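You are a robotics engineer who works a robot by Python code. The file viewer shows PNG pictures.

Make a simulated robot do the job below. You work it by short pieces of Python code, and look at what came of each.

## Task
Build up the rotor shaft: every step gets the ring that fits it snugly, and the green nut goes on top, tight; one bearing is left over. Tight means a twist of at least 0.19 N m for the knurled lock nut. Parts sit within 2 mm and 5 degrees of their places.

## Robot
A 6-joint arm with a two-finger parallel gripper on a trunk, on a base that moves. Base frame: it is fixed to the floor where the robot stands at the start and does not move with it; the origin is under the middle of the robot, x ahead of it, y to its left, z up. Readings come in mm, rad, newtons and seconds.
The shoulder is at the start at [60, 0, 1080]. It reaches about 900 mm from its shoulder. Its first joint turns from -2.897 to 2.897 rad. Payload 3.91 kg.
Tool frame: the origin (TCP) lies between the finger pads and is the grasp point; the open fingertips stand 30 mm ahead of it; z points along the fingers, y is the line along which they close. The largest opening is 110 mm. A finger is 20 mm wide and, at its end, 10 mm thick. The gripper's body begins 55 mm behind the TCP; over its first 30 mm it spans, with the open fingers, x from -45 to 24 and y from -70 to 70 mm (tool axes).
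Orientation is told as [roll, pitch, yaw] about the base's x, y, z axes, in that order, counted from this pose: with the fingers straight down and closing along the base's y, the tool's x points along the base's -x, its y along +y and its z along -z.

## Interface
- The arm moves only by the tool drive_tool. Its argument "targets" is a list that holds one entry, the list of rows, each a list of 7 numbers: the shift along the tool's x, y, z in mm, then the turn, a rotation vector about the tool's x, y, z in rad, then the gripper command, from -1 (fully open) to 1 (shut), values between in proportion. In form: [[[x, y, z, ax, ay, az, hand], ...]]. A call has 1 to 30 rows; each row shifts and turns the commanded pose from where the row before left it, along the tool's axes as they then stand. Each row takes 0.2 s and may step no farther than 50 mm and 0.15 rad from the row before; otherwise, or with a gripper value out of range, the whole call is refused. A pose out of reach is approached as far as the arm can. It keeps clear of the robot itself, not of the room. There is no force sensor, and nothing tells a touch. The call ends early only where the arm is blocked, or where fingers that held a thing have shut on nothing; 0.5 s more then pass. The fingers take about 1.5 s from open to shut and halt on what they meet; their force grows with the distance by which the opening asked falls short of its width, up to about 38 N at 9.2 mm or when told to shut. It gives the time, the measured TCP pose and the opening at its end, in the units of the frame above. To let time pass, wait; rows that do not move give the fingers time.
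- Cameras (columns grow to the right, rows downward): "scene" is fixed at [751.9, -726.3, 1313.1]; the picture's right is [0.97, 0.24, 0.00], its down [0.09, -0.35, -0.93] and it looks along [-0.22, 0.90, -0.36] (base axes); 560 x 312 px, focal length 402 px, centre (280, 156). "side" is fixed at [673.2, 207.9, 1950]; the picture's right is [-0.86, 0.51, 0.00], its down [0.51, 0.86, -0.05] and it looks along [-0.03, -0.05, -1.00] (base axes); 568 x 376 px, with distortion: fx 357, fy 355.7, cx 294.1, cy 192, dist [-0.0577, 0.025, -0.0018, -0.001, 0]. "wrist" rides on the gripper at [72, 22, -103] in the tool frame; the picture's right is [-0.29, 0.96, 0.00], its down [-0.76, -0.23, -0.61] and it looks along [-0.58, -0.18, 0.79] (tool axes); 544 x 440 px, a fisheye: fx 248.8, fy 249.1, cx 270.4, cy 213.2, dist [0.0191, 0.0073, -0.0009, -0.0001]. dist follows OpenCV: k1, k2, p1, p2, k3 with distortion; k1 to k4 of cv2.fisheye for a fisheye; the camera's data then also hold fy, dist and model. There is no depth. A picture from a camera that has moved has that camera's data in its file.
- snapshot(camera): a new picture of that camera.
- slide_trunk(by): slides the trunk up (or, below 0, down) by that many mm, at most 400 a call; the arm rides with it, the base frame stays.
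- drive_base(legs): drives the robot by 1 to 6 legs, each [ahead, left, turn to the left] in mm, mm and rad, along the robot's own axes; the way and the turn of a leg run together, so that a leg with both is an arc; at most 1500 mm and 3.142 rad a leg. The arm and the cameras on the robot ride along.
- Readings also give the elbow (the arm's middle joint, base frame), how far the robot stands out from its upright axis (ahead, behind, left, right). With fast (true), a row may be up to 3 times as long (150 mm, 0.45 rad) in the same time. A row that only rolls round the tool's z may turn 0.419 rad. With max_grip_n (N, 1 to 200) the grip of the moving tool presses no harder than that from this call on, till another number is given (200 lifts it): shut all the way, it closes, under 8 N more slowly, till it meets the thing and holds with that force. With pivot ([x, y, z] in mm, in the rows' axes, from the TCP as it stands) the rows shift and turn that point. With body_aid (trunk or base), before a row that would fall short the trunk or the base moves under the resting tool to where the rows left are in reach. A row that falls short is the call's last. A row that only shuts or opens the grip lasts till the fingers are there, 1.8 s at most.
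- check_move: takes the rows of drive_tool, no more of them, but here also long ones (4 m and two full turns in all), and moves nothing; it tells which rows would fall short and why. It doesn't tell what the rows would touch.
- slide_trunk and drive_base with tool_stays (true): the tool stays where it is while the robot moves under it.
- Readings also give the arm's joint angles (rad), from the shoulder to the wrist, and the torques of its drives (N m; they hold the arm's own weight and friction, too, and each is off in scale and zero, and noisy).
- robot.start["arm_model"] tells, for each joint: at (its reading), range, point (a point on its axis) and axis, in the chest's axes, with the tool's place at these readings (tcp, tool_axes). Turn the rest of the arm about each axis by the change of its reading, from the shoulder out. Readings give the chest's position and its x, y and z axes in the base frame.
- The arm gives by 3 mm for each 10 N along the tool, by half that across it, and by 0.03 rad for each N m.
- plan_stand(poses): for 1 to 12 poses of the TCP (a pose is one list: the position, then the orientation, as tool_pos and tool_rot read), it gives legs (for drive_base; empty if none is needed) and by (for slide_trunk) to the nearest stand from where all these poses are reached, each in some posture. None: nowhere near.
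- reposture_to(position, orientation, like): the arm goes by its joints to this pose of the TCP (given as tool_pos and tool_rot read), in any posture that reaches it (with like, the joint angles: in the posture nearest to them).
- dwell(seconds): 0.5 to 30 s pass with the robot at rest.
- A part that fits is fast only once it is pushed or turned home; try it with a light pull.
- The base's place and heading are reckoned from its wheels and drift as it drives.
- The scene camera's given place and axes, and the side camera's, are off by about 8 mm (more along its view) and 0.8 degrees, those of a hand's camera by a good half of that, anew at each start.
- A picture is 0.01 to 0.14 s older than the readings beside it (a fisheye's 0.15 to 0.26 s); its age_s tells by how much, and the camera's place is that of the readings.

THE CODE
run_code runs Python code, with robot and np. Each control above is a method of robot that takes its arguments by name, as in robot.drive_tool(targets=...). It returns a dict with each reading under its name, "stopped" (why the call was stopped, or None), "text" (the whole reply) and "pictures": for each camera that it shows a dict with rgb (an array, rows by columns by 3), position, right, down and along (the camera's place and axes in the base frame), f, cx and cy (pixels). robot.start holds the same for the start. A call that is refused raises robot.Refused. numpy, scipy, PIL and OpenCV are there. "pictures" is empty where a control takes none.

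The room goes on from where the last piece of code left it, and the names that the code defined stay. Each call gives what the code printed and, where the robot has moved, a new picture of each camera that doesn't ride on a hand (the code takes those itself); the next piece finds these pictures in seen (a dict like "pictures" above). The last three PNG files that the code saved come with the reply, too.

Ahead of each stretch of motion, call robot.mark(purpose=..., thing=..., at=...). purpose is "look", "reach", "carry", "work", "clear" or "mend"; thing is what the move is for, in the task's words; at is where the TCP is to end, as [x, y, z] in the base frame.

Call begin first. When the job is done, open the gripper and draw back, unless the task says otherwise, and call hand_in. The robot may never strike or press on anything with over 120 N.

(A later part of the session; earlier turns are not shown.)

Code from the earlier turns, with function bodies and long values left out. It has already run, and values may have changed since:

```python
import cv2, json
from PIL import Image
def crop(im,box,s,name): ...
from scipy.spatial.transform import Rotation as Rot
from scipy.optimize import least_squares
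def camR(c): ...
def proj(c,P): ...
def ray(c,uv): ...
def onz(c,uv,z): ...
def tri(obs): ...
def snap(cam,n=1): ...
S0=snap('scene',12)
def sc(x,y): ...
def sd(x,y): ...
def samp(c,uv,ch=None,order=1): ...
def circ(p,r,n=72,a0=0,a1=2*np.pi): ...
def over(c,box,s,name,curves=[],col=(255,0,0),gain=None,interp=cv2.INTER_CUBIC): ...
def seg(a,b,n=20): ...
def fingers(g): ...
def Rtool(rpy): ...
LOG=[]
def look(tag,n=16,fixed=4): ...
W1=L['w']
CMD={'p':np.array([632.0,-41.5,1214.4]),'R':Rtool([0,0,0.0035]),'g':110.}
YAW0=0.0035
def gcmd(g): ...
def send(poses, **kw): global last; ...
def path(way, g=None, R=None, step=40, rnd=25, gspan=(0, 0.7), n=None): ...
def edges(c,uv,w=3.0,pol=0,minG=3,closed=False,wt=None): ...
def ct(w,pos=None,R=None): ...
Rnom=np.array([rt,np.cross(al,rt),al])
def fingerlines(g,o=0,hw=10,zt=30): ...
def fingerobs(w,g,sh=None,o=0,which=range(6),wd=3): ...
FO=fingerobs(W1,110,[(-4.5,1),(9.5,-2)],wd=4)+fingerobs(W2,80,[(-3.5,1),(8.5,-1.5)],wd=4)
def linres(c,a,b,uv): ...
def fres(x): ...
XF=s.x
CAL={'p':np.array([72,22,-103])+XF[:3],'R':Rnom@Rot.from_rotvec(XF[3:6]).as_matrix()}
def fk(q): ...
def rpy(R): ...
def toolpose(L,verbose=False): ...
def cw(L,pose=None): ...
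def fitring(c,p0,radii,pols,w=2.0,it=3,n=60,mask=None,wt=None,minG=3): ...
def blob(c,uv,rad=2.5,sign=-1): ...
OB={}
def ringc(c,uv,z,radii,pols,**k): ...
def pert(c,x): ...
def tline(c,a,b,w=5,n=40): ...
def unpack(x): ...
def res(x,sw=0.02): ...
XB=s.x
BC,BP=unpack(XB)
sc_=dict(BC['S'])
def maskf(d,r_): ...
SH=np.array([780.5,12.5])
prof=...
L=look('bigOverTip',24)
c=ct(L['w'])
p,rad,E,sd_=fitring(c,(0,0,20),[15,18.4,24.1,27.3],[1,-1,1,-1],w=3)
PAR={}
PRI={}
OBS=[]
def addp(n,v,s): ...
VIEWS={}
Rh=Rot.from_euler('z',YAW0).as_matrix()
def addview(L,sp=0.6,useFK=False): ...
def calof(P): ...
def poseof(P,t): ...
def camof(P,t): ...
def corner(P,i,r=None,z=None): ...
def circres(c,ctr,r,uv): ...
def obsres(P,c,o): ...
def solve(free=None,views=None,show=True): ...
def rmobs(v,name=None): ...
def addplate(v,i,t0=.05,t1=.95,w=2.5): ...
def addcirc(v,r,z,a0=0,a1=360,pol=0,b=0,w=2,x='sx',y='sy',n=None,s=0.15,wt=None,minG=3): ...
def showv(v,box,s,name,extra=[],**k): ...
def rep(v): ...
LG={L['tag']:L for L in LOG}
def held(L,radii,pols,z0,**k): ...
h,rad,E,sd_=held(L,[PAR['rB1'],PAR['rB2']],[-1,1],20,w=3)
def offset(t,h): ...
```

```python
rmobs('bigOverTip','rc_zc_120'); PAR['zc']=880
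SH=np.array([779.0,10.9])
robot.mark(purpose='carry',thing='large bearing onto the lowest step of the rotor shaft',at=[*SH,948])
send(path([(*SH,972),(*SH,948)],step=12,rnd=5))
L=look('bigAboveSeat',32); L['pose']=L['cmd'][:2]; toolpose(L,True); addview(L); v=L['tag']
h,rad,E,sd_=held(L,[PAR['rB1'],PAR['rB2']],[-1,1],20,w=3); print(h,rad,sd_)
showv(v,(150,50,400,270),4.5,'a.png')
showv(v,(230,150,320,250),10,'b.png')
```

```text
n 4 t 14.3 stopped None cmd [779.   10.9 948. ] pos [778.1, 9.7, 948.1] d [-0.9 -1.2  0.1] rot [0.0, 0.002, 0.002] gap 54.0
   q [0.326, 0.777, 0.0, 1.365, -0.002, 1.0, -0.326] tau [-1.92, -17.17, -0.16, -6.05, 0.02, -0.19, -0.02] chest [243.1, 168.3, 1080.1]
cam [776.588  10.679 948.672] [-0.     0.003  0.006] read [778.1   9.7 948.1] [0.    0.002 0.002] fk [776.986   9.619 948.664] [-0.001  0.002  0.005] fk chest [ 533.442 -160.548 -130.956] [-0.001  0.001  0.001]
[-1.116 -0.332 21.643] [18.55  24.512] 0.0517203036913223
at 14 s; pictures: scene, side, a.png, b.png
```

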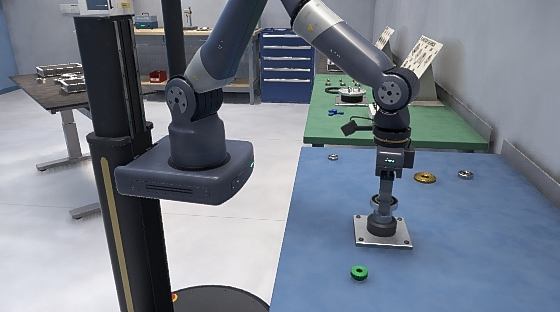

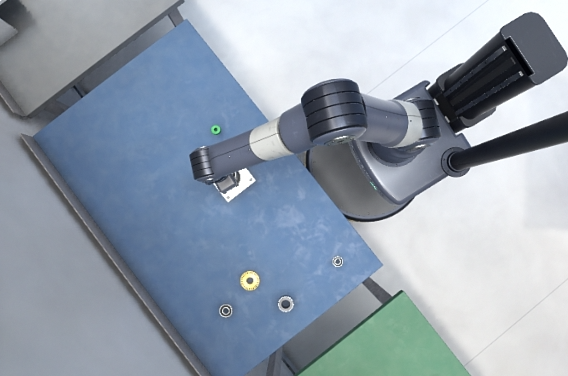

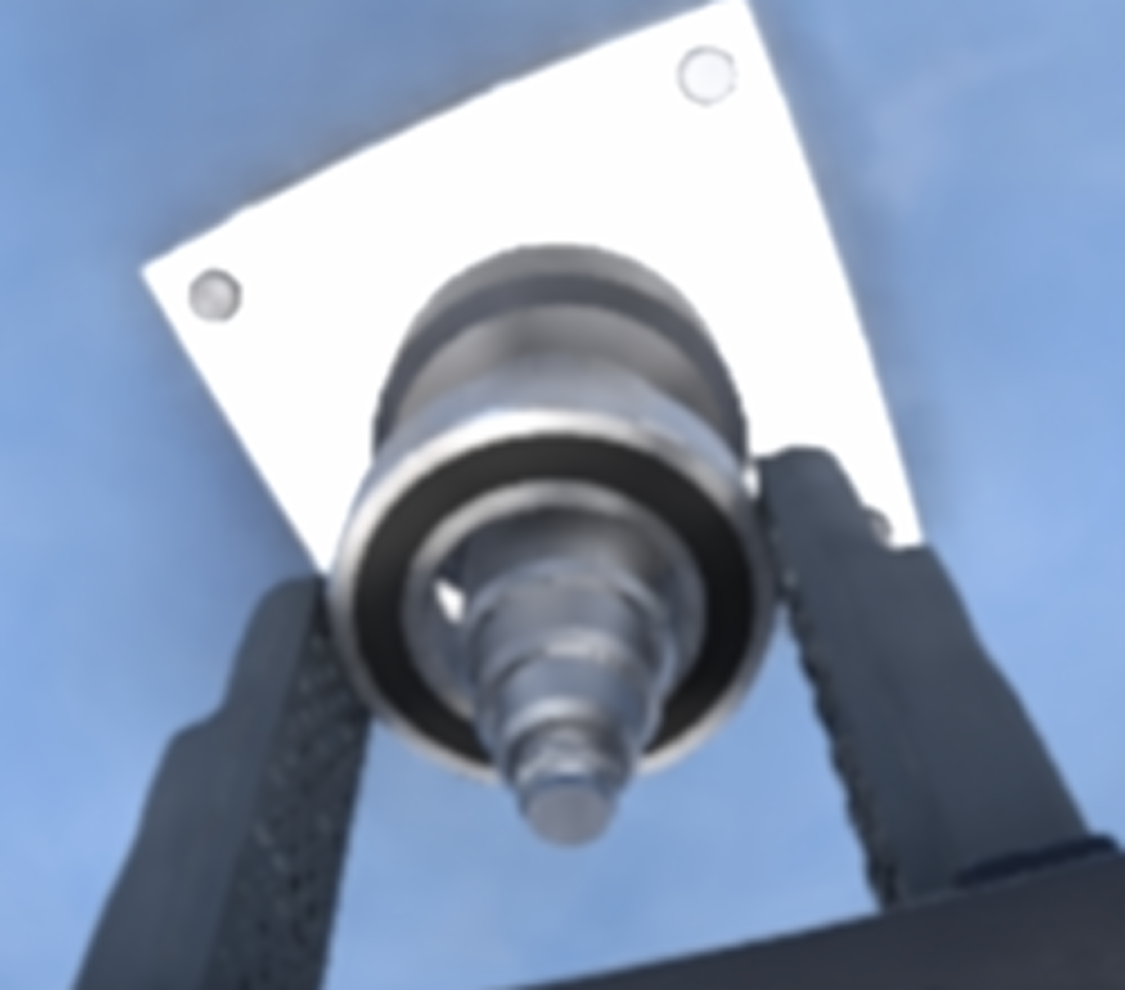

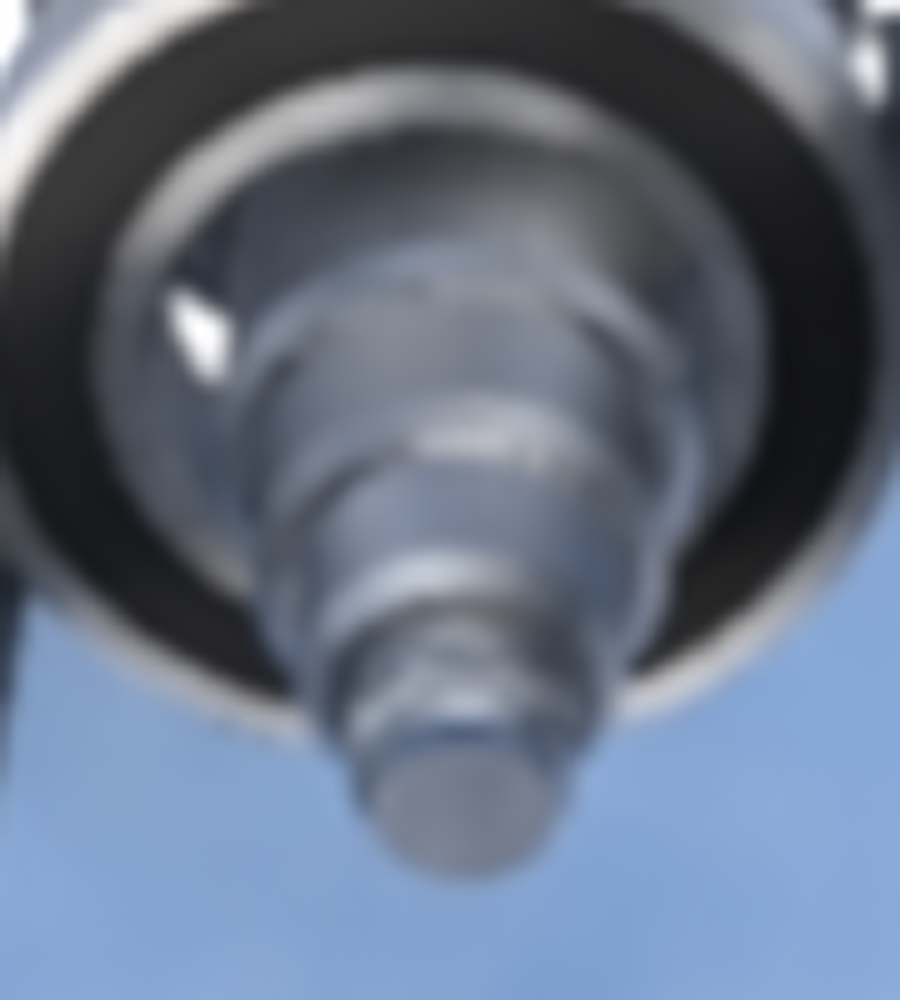

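```python
def addbolt(v,i,w=2):
    c=camof(PAR,v); p,rad,E,sd_=fitring(c,corner(PAR,i,PAR['br'],PAR['zb']),[4.3],[1],w=w,n=24); rmobs(v,'bolt%d'%i)
    print('bolt',v,i,rad,sd_); OBS.append(dict(k='bolt',v=v,i=i,n='bolt%d'%i,uv=proj(c,p),s=0.25))
for it in range(2):
    addplate(v,0,w=3);addplate(v,1,.05,.55,w=3);addplate(v,3,.15,.95,w=3); addcirc(v,'rc','zp',115,220,1,-1,w=3)
    if it:
        for t in (v,'bigOverTip'):
            addbolt(t,0); addbolt(t,1)
        addcirc(v,'rt','zt',-70,50,1,0,w=3,n=12,wt=[-1,0,1]); addcirc('bigOverTip','rt','zt',-70,50,1,0,w=2,n=12,wt=[-1,0,1],minG=1)
        PAR['zc']=884
        for t in (v,'bigOverTip'): addcirc(t,'rc','zc',120,215,-1,0,w=2,minG=1.5)
    solve(show=it)
for t in (v,'bigOverTip'): rep(t)
h,rad,E,sd_=held(L,[PAR['rB1'],PAR['rB2']],[-1,1],20,w=3); print(h,rad,sd_)
d=offset(v,h+[0,0,13])
showv(v,(150,50,400,270),4.5,'a.png')
S_=lambda z:(PAR['sx'],PAR['sy'],z)
showv(v,(230,150,320,250),10,'b.png',[circ(S_(z),r_,36) for r_,z in [(12.5,933),(10,942),(7.5,951),(5,962)]])
```

```text
bolt bigAboveSeat 0 [4.784] 0.049699347431880536
bolt bigAboveSeat 1 [4.665] 0.051580711877033725
bolt bigOverTip 0 [4.692] 0.04369410817905761
bolt bigOverTip 1 [4.594] 0.08053082847654736
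cost 83.63532522998668 c0=-4.49(0.38) c1=-2.82(0.26) c2=7.97(0.50) c3=-0.0010(0.0014) c4=-0.0030(0.0024) c5=0.0055(0.0011) c6=0.73(0.18) c7=-0.30(0.07) tx=0.0003(0.0015) ty=0.0013(0.0019) sx=779.21(0.54) sy=12.06(0.35) sa=0.1252(0.0016) pa=53.37(0.17) zp=857.75(0.67) rc=29.50(0.09) zc=880.00(3.00) rs=18.54(0.38) zs=899.86(1.56) rt=3.86(0.21) zt=963.53(0.66) bloom=0.69(0.08) br=61.82(0.17) zb=859.85(0.69) afterdrive0=-1.62(0.49) afterdrive1=-1.53(0.48) afterdrive2=-0.47(0.55) afterdrive3=-0.0033(0.0012) afterdrive4=0.0031(0.0013) afterdrive5=-0.0008(0.0012) aboveBig0=-0.40(0.34) aboveBig1=0.91(0.36) aboveBig2=0.87(0.38) aboveBig3=-0.0007(0.0014) aboveBig4=-0.0001(0.0014) aboveBig5=0.0008(0.0012) bigOverTip0=0.04(0.37) bigOverTip1=0.79(0.34) bigOverTip2=-0.50(0.36) bigOverTip3=0.0026(0.0011) bigOverTip4=0.0010(0.0012) bigOverTip5=0.0007(0.0012) B0x=636.96(0.48) B0y=26.85(0.38) zB=861.66(1.02) rB1=18.40(0.15) rB2=24.21(0.19) B1x=657.24(0.56) B1y=-16.78(0.46) aboveBig20=0.17(0.38) aboveBig21=-0.08(0.42) aboveBig22=0.73(0.41) aboveBig23=0.0004(0.0014) aboveBig24=-0.0007(0.0015) aboveBig25=-0.0004(0.0014) atBig20=0.92(0.38) atBig21=0.22(0.42) atBig22=0.38(0.40) atBig23=0.0001(0.0015) atBig24=-0.0003(0.0015) atBig25=0.0000(0.0015) bigAboveSeat0=0.93(0.37) bigAboveSeat1=-0.29(0.35) bigAboveSeat2=-1.22(0.34) bigAboveSeat3=0.0012(0.0010) bigAboveSeat4=-0.0024(0.0014) bigAboveSeat5=-0.0005(0.0012)
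bigAboveSeat [('pl0_0.05', 26, 0.07, 0.19), ('pl1_0.05', 15, 0.02, 0.1), ('pl3_0.15', 23, -0.03, 0.11), ('rc_zp_115', 13, 0.1, 0.11), ('bolt0', 1, -0.05, 0.06), ('bolt1', 1, -0.04, 0.04), ('rt_zt_-70', 12, 0.03, 0.06)]
bigOverTip [('pl0_0.05', 26, -0.08, 0.14), ('pl1_0.05', 15, 0.1, 0.05), ('pl3_0.05', 26, 0.05, 0.09), ('rc_zp_115', 13, 0.07, 0.19), ('rs_zs_125', 11, 0.03, 0.18), ('bolt0', 1, -0.1, 0.0), ('bolt1', 1, 0.08, 0.06), ('rt_zt_-70', 8, -0.04, 0.33)]
[-0.273 -0.122 20.181] [18.359 24.258] 0.05330361288791252
ring at [780.218  10.492 913.596] shaft minus ring [-1.012  1.565] tilt [ 0.    -0.     0.004]
at 14 s; pictures: a.png, b.png
```

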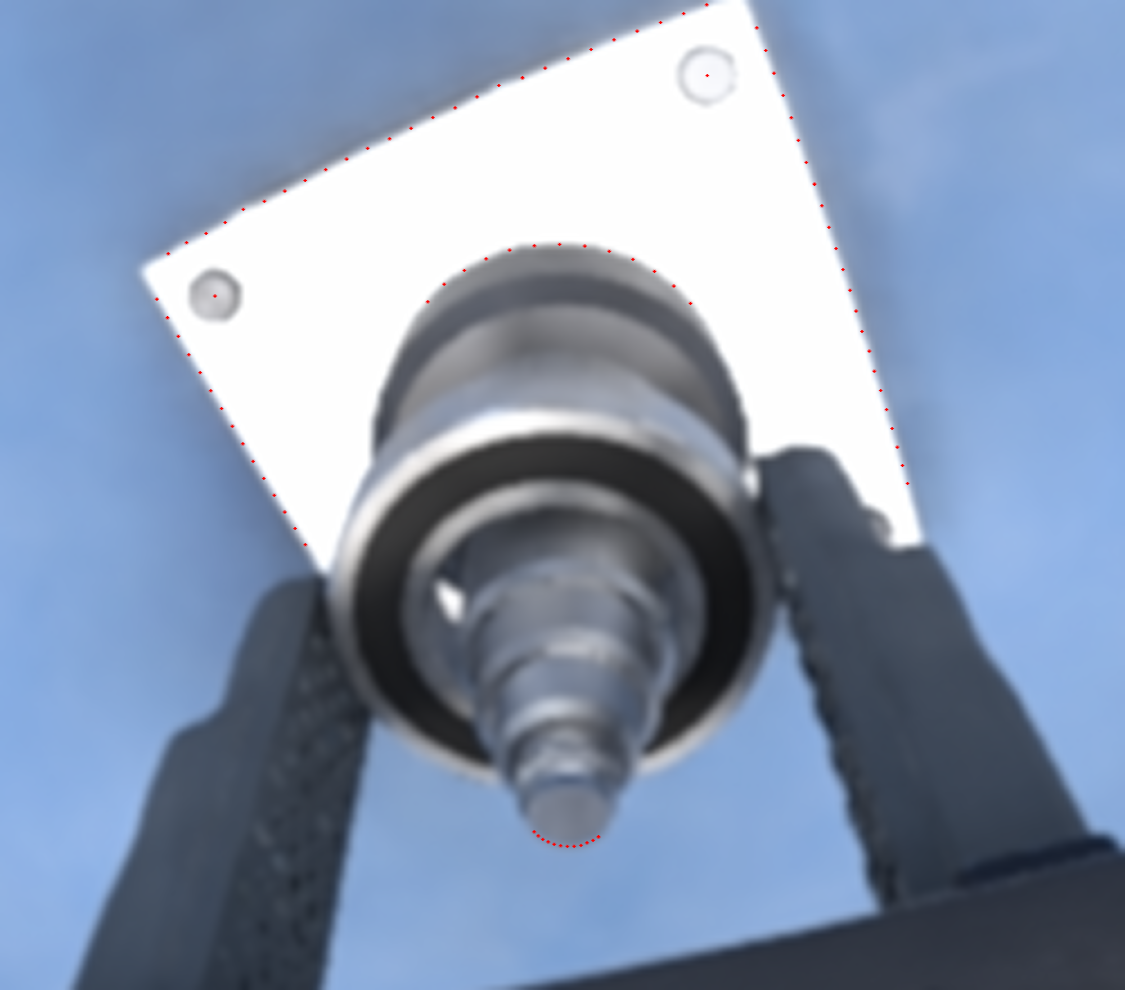

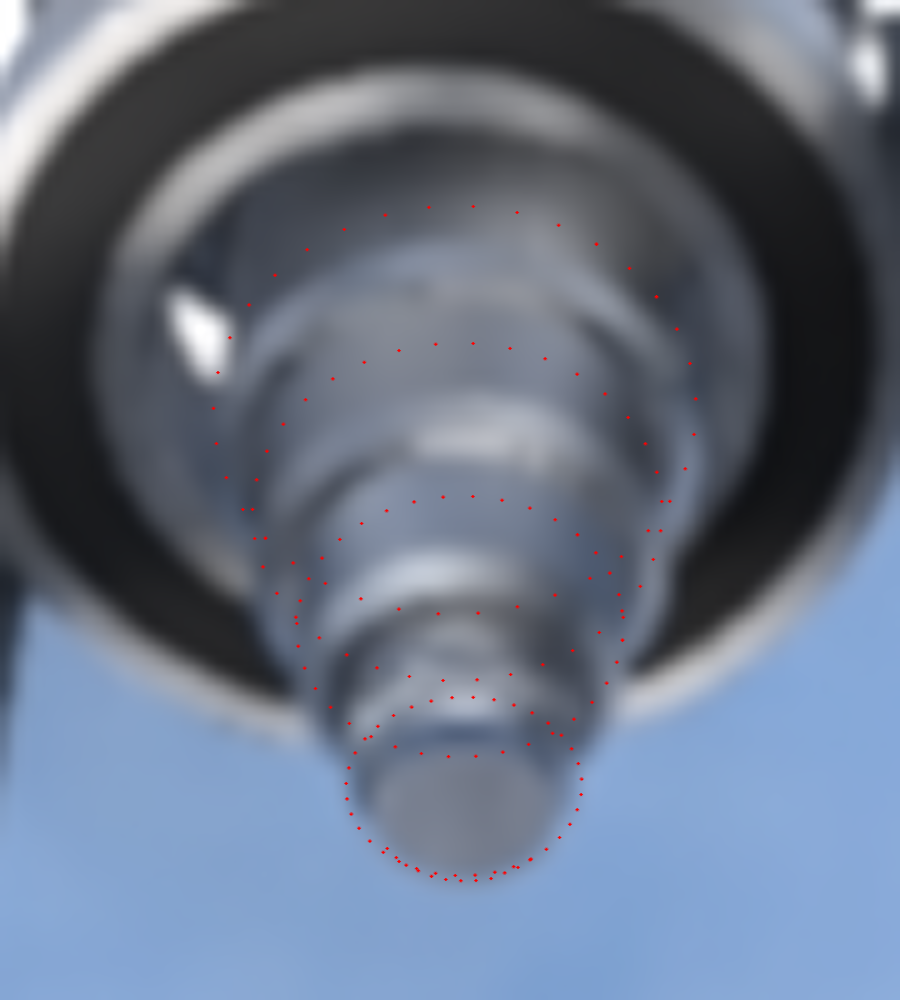

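```python
# refine scene camera on bolts and table objects in the present model frame
def scres(x):
    c=pert(S0,x); r=[]
    for i in range(4): r+=list((proj(c,corner(PAR,i,PAR['br'],PAR['zb']-1))[0]-OB['b%d'%(i+1)]['S'])/.12)
    r+=list((proj(c,(PAR['B0x'],PAR['B0y'],PAR['zB']))[0]-OB['bigB']['S'])/.3)
    for k in ('nut','smallB','spacer','brass'): r+=list((proj(c,BP[k]-[1.5,.7,0])[0]-OB[k]['S'])/.6)
    return np.r_[r,x[:3]/10,x[3:]/.014]
s=least_squares(scres,XB[:6]); print(s.x,scres(s.x).round(1)); SC=pert(S0,s.x)
def scv(L): c=dict(SC); c['avg']=L['s']['avg']; return c
p,R=poseof(PAR,v); q=p+R@h
prof=[(29.5,857.75),(29.5,881),(18.7,896.5),(15,910),(12.5,935),(10,944),(7.5,954),(4,963.5)]
a=over(scv(L),(360,180,410,245),13,None,[circ(q,27.5,48),circ(q-[0,0,13],27.5,48)])
b=over(SC,(360,180,410,245),13,None,[circ(S_(z),r,40) for r,z in prof])
Image.fromarray(np.hstack([a,b])).save('a.png')
a=over(scv(L),(365,190,405,220),26,'b.png',[circ(q,27.5,48),circ(q-[0,0,13],27.5,48)],interp=cv2.INTER_NEAREST)
showv(v,(230,150,320,250),10,'c.png',[circ(S_(z),r_,36) for r_,z in [(12.5,935),(11.5,936),(10,944),(9,945),(7.5,953),(6.5,954),(3.9,963.5)]])
```

```text
[ 1.485 -1.03  -7.954 -0.011  0.002  0.004] [ 0.3  1.7 -0.7 -0.6  0.3 -0.4 -0.1  0.3  0.3 -1.2  0.6 -0.3 -0.5 -0.7  0.1 -1.1 -0.  -0.3  0.1 -0.1 -0.8 -0.8  0.2  0.3]
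at 14 s; pictures: a.png, b.png, c.png
```

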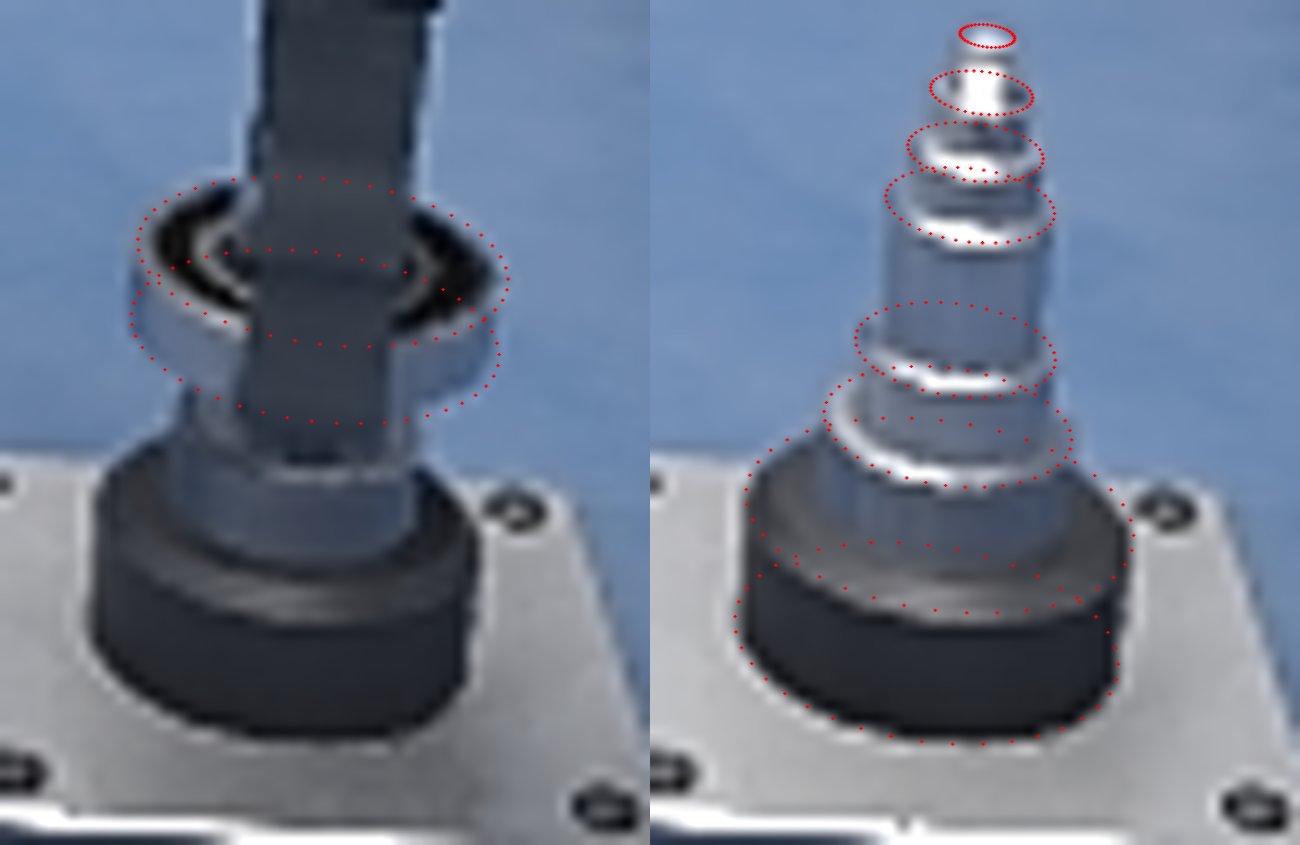

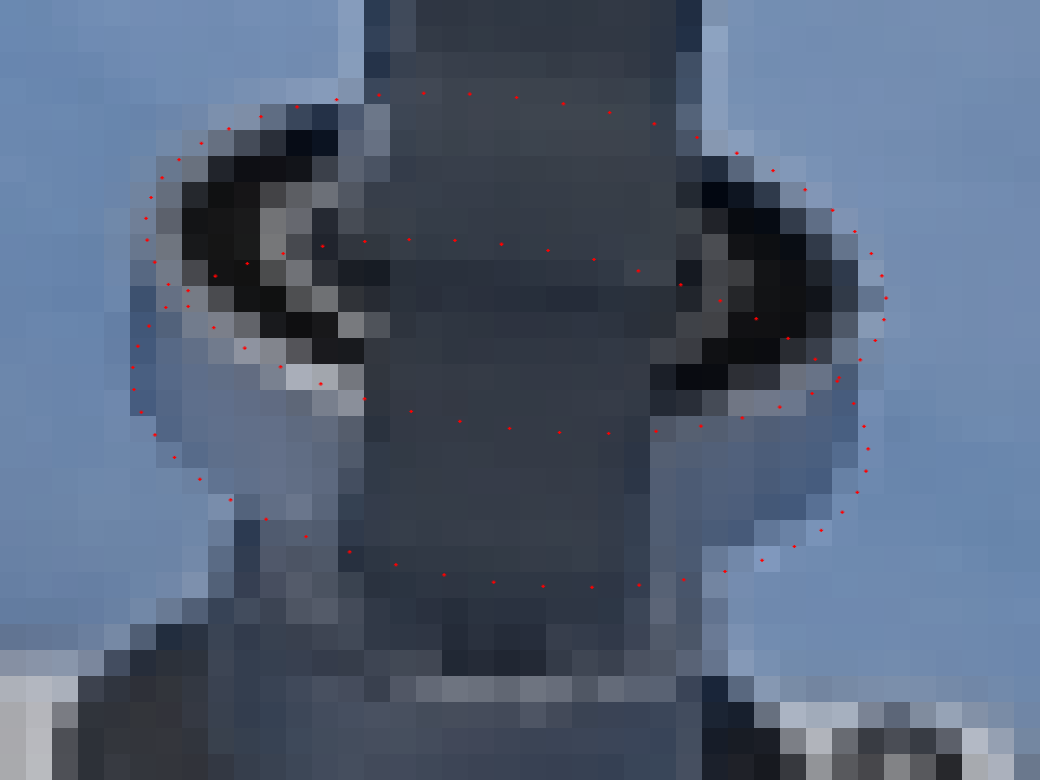

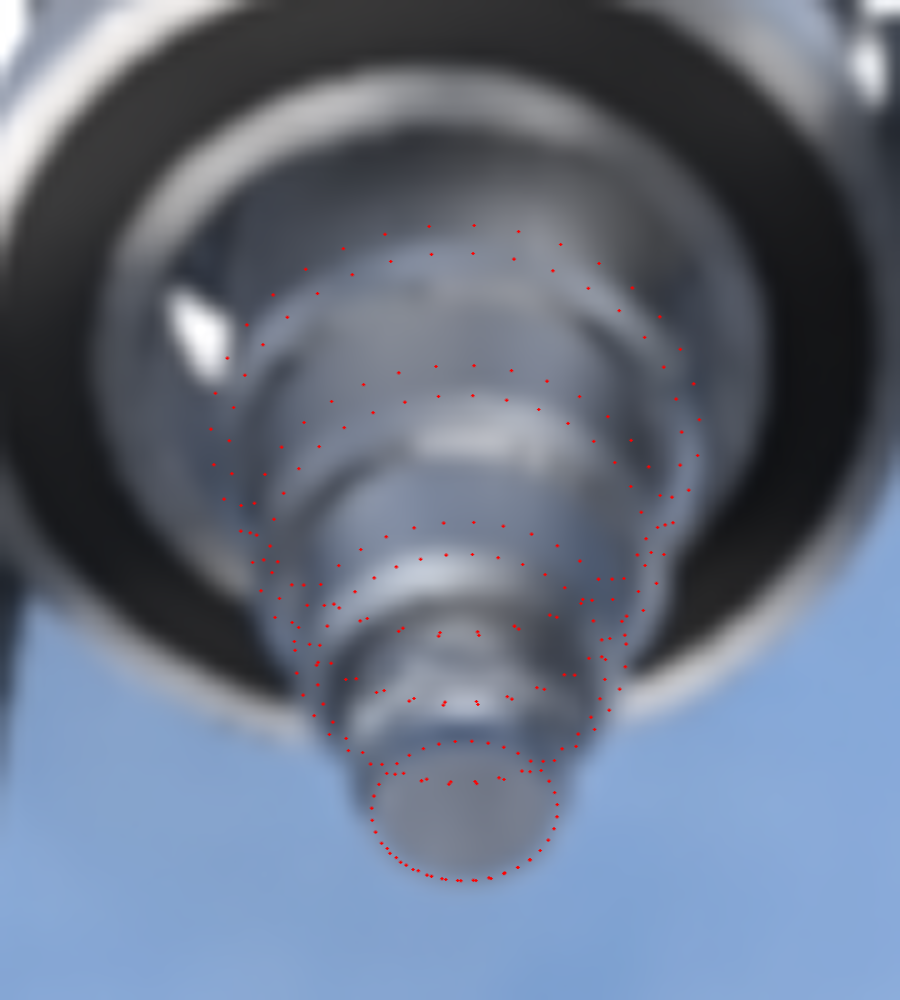

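```python
SH=CMD['p'][:2]+[-0.8,1.45]
def zs(xy,zl,g=None,R=None): return [(np.array([*xy,z],float),CMD['R'] if R is None else R,CMD['g'] if g is None else g) for z in zl]
robot.mark(purpose='work',thing='large bearing pressed home on the lowest step',at=[*SH,931])
send(zs(SH,[947,945,943,941,938,935,932,929,926]))
L=look('bigSeated',24); L['pose']=L['cmd'][:2]; toolpose(L,True); addview(L,1.0,True); v=L['tag']
def locate(v,full=True,w=4):
    for it in range(2):
        addplate(v,0,w=w);addplate(v,1,.05,.5,w=w);addplate(v,3,.25,.95,w=w)
        if full: addcirc(v,'rc','zp',115,220,1,-1,w=w)
        if it: addbolt(v,0); addbolt(v,1)
        solve([v+str(i) for i in range(6)],[v],show=it); w=2
locate(v); rep(v)
h,rad,E,sd_=held(L,[PAR['rB1'],PAR['rB2']],[-1,1],20,w=3); print(h,rad,sd_)
d=offset(v,h+[0,0,13])
showv(v,(150,50,400,290),4,'a.png',E)
over(scv(L),(360,180,410,245),13,'b.png')
```

```text
n 9 t 16.3 stopped None cmd [778.2   12.35 926.  ] pos [777.6, 10.1, 931.8] d [-0.6  -2.25  5.8 ] rot [-0.004, -0.001, 0.005] gap 54.0
   q [0.325, 0.805, 0.0, 1.375, -0.002, 0.958, -0.323] tau [-1.62, -9.59, -0.05, -1.67, 0.18, 0.17, -0.13] chest [242.6, 168.4, 1080.3]
cam [775.284  11.123 930.502] [-0.002 -0.001  0.005] read [777.6  10.1 931.8] [-0.004 -0.001  0.005] fk [777.201  10.019 932.466] [-0.003 -0.003  0.003] fk chest [ 534.114 -160.236 -147.583] [-0.003 -0.003 -0.001]
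bolt bigSeated 0 [4.782] 0.045130142019099484
bolt bigSeated 1 [4.746] 0.09166754809446775
cost 7.4958743237535455 bigSeated0=-0.30(0.11) bigSeated1=-0.24(0.13) bigSeated2=-0.77(0.14) bigSeated3=0.0003(0.0014) bigSeated4=-0.0005(0.0015) bigSeated5=0.0000(0.0010)
bigSeated [('pl0_0.05', 26, -0.04, 0.16), ('pl1_0.05', 13, 0.04, 0.1), ('pl3_0.25', 21, 0.03, 0.17), ('rc_zp_115', 13, 0.02, 0.12), ('bolt0', 1, -0.23, 0.08), ('bolt1', 1, -0.04, 0.02)]
[-0.297 -0.107 20.188] [18.366 24.251] 0.05767753232645312
ring at [780.042  11.821 897.262] shaft minus ring [-0.837  0.236] tilt [-0.002 -0.002  0.003]
at 16 s; pictures: scene, side, a.png, b.png
```

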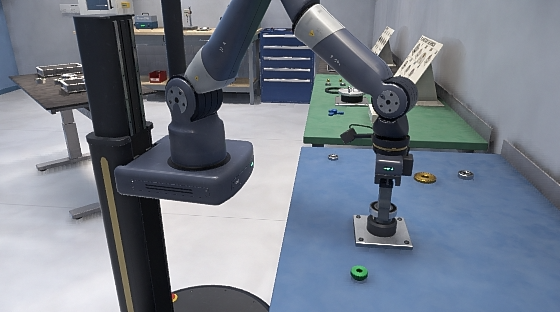

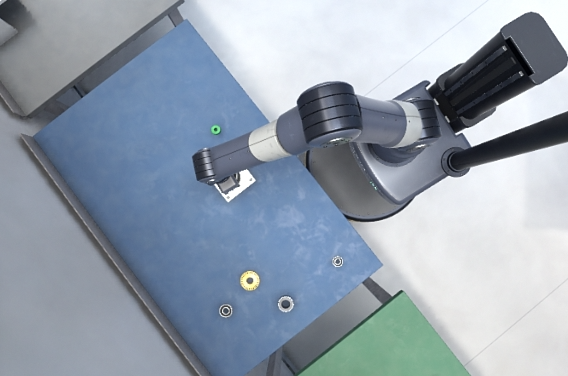

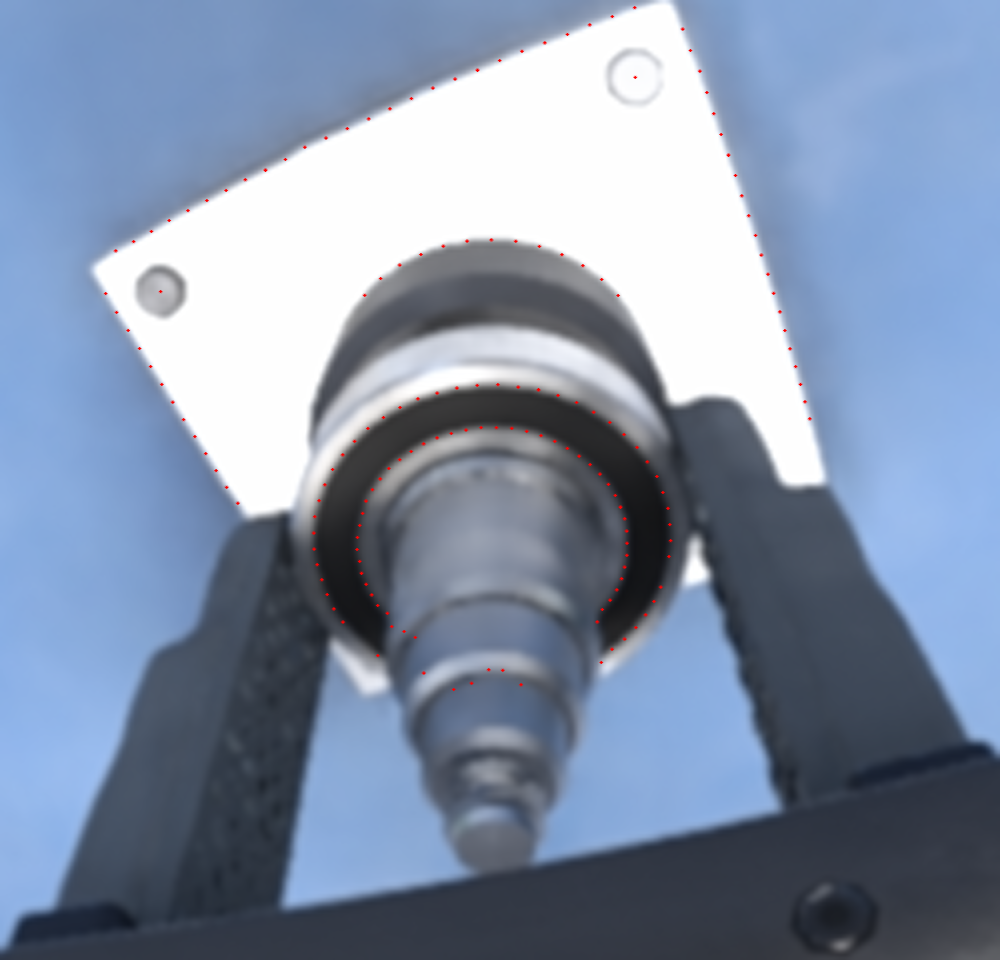

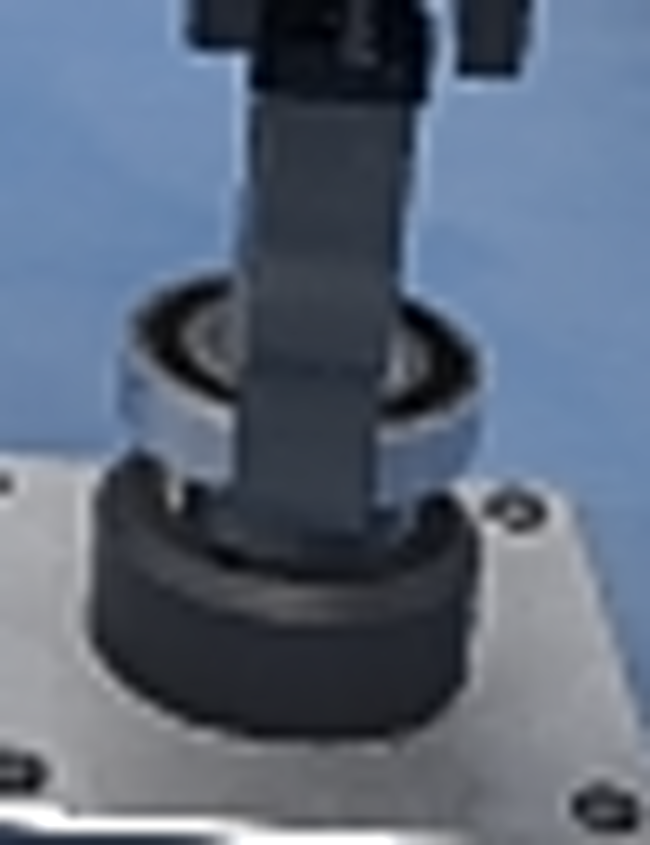

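```python
robot.mark(purpose='work',thing='large bearing pressed home and checked with a light pull',at=[*SH,931])
send(zs(SH,[923,921]))
L=look('bigPressed',12,0); L['pose']=L['cmd'][:2]; addview(L,1.0,True); v=L['tag']; locate(v)
h,rad,E,sd_=held(L,[PAR['rB1'],PAR['rB2']],[-1,1],20,w=3); d=offset(v,h+[0,0,13])
send(zs(SH,[926,931,933]))
L=look('bigPull',16,0); L['pose']=L['cmd'][:2]; addview(L,1.0,True); v=L['tag']; locate(v)
h,rad,E,sd_=held(L,[PAR['rB1'],PAR['rB2']],[-1,1],20,w=3); print(h); d=offset(v,h+[0,0,13])
```

```text
n 2 t 16.9 stopped None cmd [778.2   12.35 921.  ] pos [777.5, 10.1, 931.8] d [-0.7  -2.25 10.8 ] rot [-0.005, -0.005, 0.004] gap 54.0
   q [0.326, 0.805, 0.0, 1.377, -0.002, 0.955, -0.325] tau [-1.76, -4.55, -0.3, 0.89, 0.22, -0.18, -0.18] chest [242.2, 168.5, 1080.7]
bolt bigPressed 0 [4.777] 0.06571020226931523
bolt bigPressed 1 [4.752] 0.07943782763253981
cost 8.65015526513886 bigPressed0=0.12(0.11) bigPressed1=0.20(0.13) bigPressed2=-0.87(0.14) bigPressed3=0.0003(0.0014) bigPressed4=-0.0006(0.0015) bigPressed5=-0.0001(0.0010)
ring at [780.25   11.818 897.018] shaft minus ring [-1.045  0.239] tilt [-0.002 -0.003  0.004]
n 3 t 17.8 stopped None cmd [778.2   12.35 933.  ] pos [777.7, 10.2, 931.8] d [-0.5  -2.15 -1.2 ] rot [-0.002, 0.0, 0.003] gap 54.0
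   q [0.326, 0.801, 0.0, 1.374, -0.002, 0.965, -0.325] tau [-1.3, -17.1, -0.14, -6.11, 0.15, 0.02, -0.09] chest [243.6, 168.1, 1080.2]
bolt bigPull 0 [4.815] 0.04172916810028804
bolt bigPull 1 [4.766] 0.11769324459377772
cost 13.5865285739016 bigPull0=0.35(0.11) bigPull1=0.08(0.13) bigPull2=-2.90(0.14) bigPull3=0.0007(0.0014) bigPull4=-0.0008(0.0015) bigPull5=-0.0005(0.0010)
[-0.452 -0.151 20.207]
ring at [780.239  11.794 897.264] shaft minus ring [-1.034  0.263] tilt [-0.001 -0.001  0.003]
at 18 s; pictures: scene, side
```

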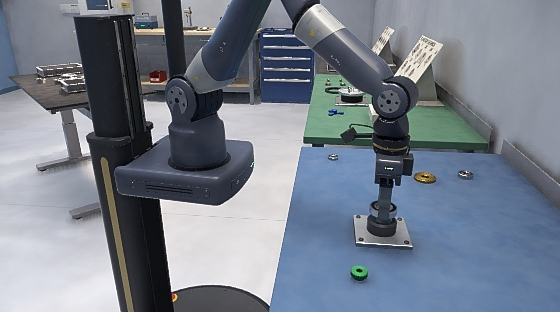

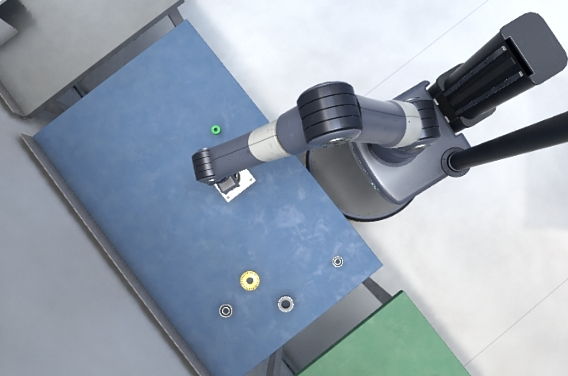

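```python
robot.mark(purpose='clear',thing='large bearing on the rotor shaft',at=[*SH,933])
send([(CMD['p'],CMD['R'],70.)])
robot.mark(purpose='reach',thing='ribbed rotor ring (ring for the second step)',at=[829,424,925])
send(path([(*SH,1025),(829,424,1010),(829,424,925)],step=48,rnd=[40,110]))
L=look('aboveRotor',24); L['pose']=L['cmd'][:2]; toolpose(L,True); addview(L); v=L['tag']
over(L['w'],(0,0,544,300),2,'a.png')
over(L['w'],(200,90,330,220),8,'b.png')
over(scv(L),(360,175,410,245),13,'c.png',[circ(S_(910.3),27.5,48),circ(S_(897.3),27.5,48)])
```

```text
n 1 t 18.6 stopped None cmd [778.2   12.35 933.  ] pos [776.9, 9.1, 932.7] d [-1.3  -3.25 -0.3 ] rot [-0.002, 0.0, 0.003] gap 69.9
   q [0.326, 0.801, 0.0, 1.374, -0.002, 0.969, -0.325] tau [-1.37, -16.47, -0.26, -5.23, 0.15, -0.12, -0.05] chest [243.4, 168.2, 1080.4]
n 16 t 22.8 stopped None cmd [829. 424. 925.] pos [828.4, 423.2, 924.1] d [-0.6 -0.8 -0.9] rot [-0.002, 0.0, 0.003] gap 69.9
   q [-0.447, 1.004, 0.0, 1.009, 0.0, 1.131, 0.445] tau [-1.2, -20.06, 0.15, -6.19, 0.08, -0.17, -0.12] chest [242.5, 169.6, 1079.3]
cam [826.059 422.293 922.7  ] [-0.001  0.005  0.006] read [828.4 423.2 924.1] [-0.002  0.     0.003] fk [825.357 422.688 923.748] [-0.002  0.003  0.006] fk chest [ 583.891  251.215 -154.692] [-0.001  0.002  0.002]
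at 23 s; pictures: scene, side, a.png, b.png, c.png
```

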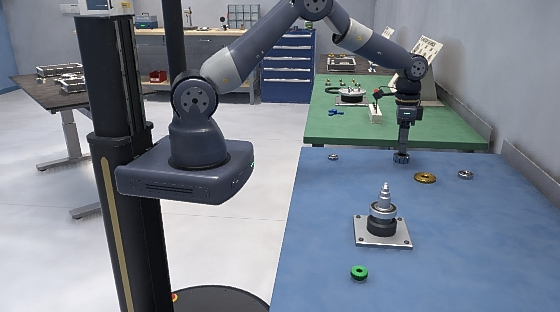

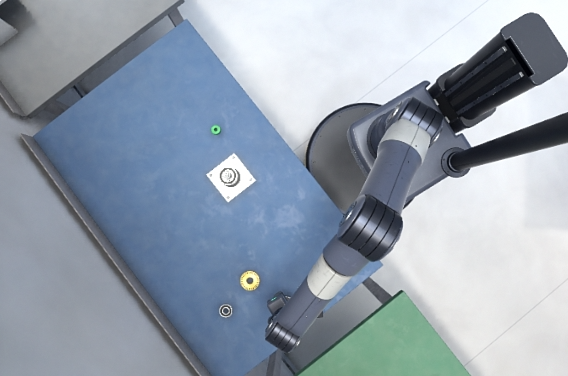

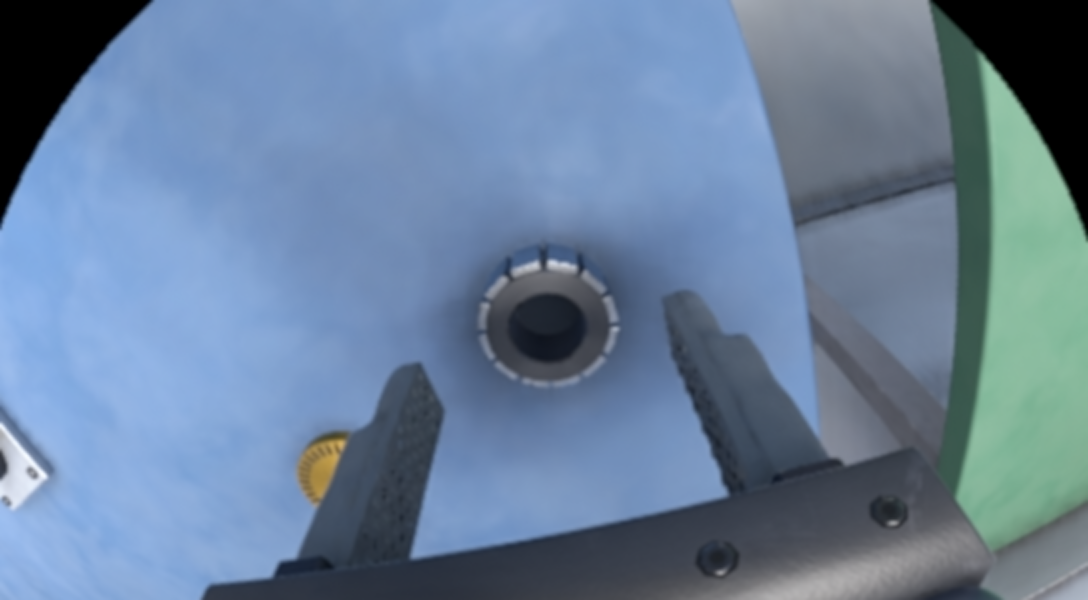

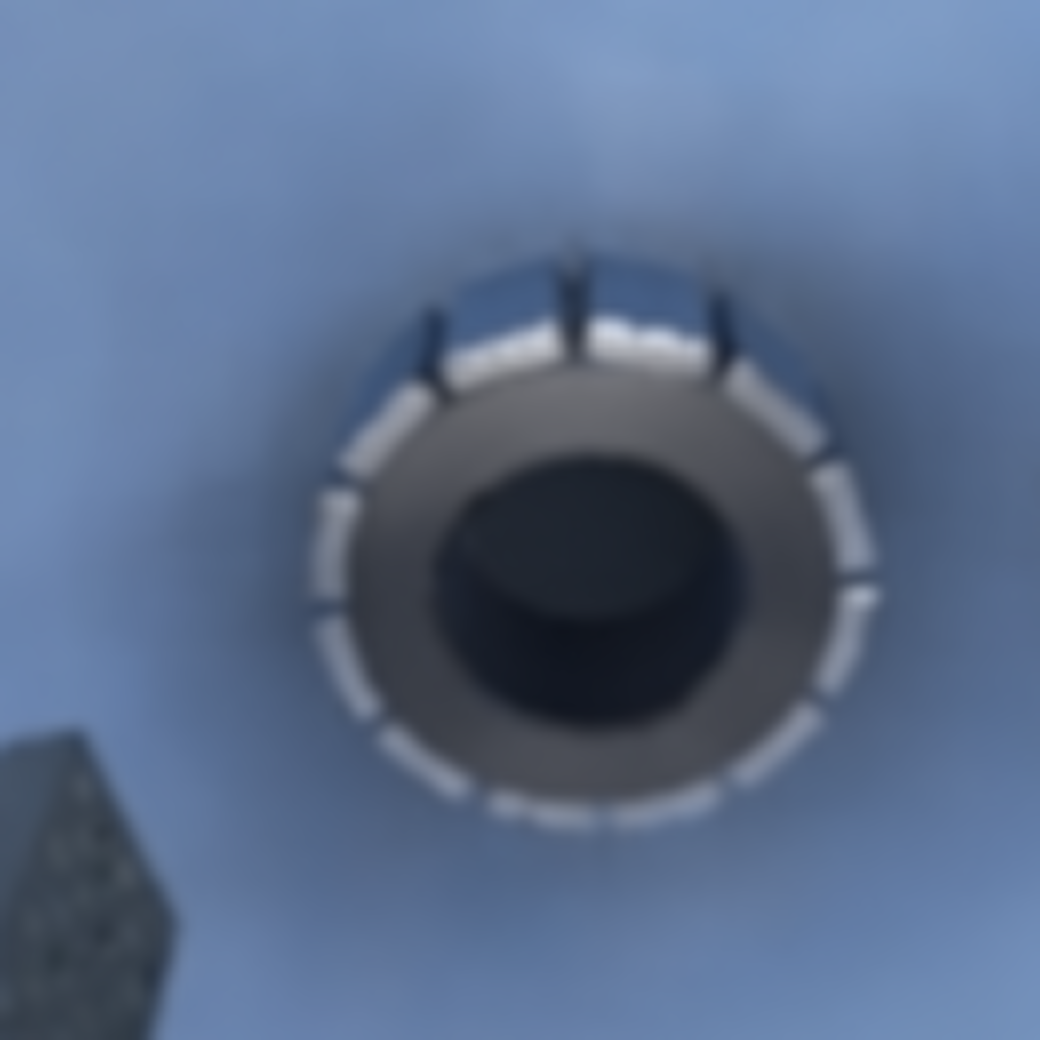

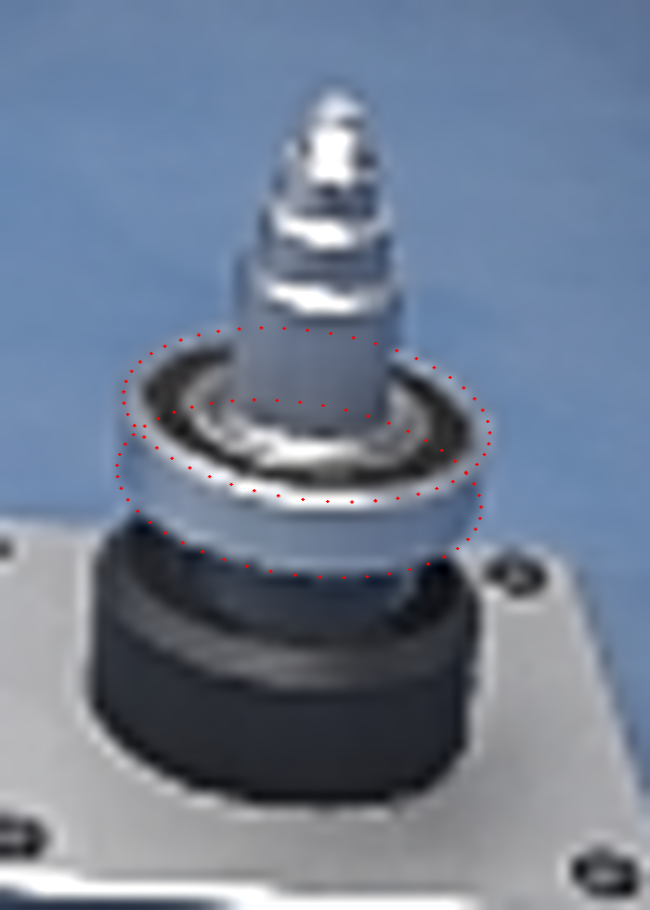

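```python
c=camof(PAR,v)
for z in (870,872,874,876):
    p,rad,E,sd_=fitring(c,onz(c,[(273.5,163.5)],z)[0],[12.7],[1],w=3,minG=2)
    p2,rad2,E2,sd2=fitring(c,p,[20.3,23],[1,-1],w=2)
    e=edges(c,proj(c,circ(p-[0,0,25],12.5,12,np.radians(-65),np.radians(35))),3,-1,minG=1)
    zb=least_squares(lambda x:circres(c,np.r_[p[:2],x[0]],rad[0],e),[849]).x
    print(p,rad,sd_,p2,rad2,sd2,zb)
a=np.linspace(0,2*np.pi,720,endpoint=False); I=samp(c,proj(c,circ(p2,rad2.mean(),720))).mean(1)
print('magnet centre angle',np.degrees(np.angle((I*np.exp(12j*a)).sum()))/12)
over(c,(200,90,330,220),8,'b.png',E+E2+[e])
p=fitring(c,onz(c,[(273.5,163.5)],873.5)[0],[12.7],[1],w=3,minG=2)[0]; pp,R=poseof(PAR,v)
over(scv(L),(380,120,440,190),13,'c.png',[circ(p,23,30),circ(p-[0,0,25],23,30)]+[f@R.T+pp for f in fingers(70)])
```

```text
[832.029 423.645 870.   ] [12.918] 0.19530650662272908 [831.867 423.842 870.   ] [20.783 23.412] 0.10883094589059183 [848.387]
[831.092 423.901 872.   ] [12.746] 0.1928608917835959 [830.933 424.096 872.   ] [20.506 23.1  ] 0.10716945169905401 [850.683]
[830.156 424.156 874.   ] [12.574] 0.19027912372069888 [829.999 424.349 874.   ] [20.23  22.789] 0.105673507495613 [852.978]
[829.219 424.412 876.   ] [12.402] 0.18757265507302812 [829.064 424.603 876.   ] [19.953 22.477] 0.10418506913056902 [855.271]
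magnet centre angle 2.154209710320784
at 23 s; pictures: b.png, c.png
```

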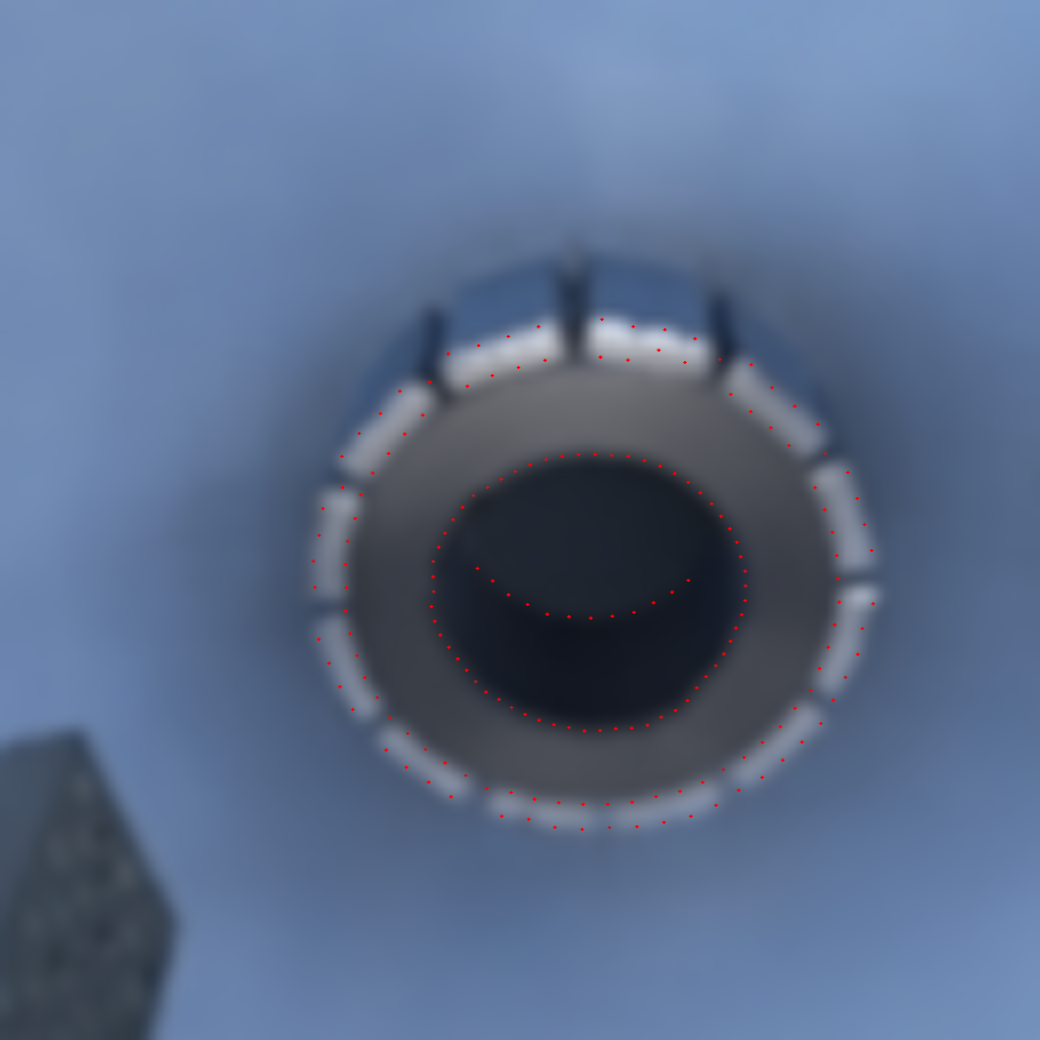

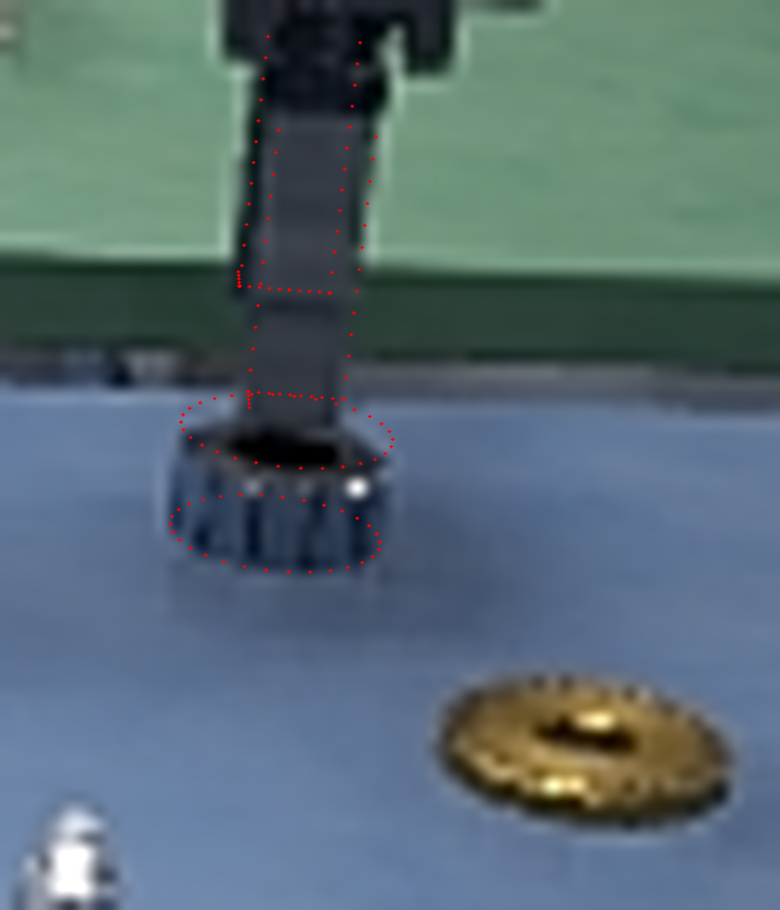

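```python
S2=lambda z:(779.9,11.9,z)
cc=camof(PAR,'bigSeated')
over(cc,(228,140,322,272),8,'a.png')
over(cc,(228,140,322,272),8,'b.png',[circ(S2(z),r_,24,np.radians(75),np.radians(260)) for r_,z in [(15,910.2),(13,912),(12,912),(10.7,936),(9.5,936),(8.2,944),(7,944),(6,953),(3.9,963)]])
a=over(SC,(368,178,400,232),18,None,[circ(S2(z),r,16,np.pi,2*np.pi) for r,z in [(18.5,897),(14.5,897),(13,912),(10.5,936),(8,944),(6,953)]])
b=over(scv(L),(368,178,400,232),18,None,[circ(S2(z),r,16,np.pi,2*np.pi) for r,z in [(27.5,897),(27.5,910),(13,912),(10.5,936),(8,944),(6,953)]])
Image.fromarray(np.hstack([a,b])).save('c.png')
```

```text
at 23 s; pictures: a.png, b.png, c.png
```

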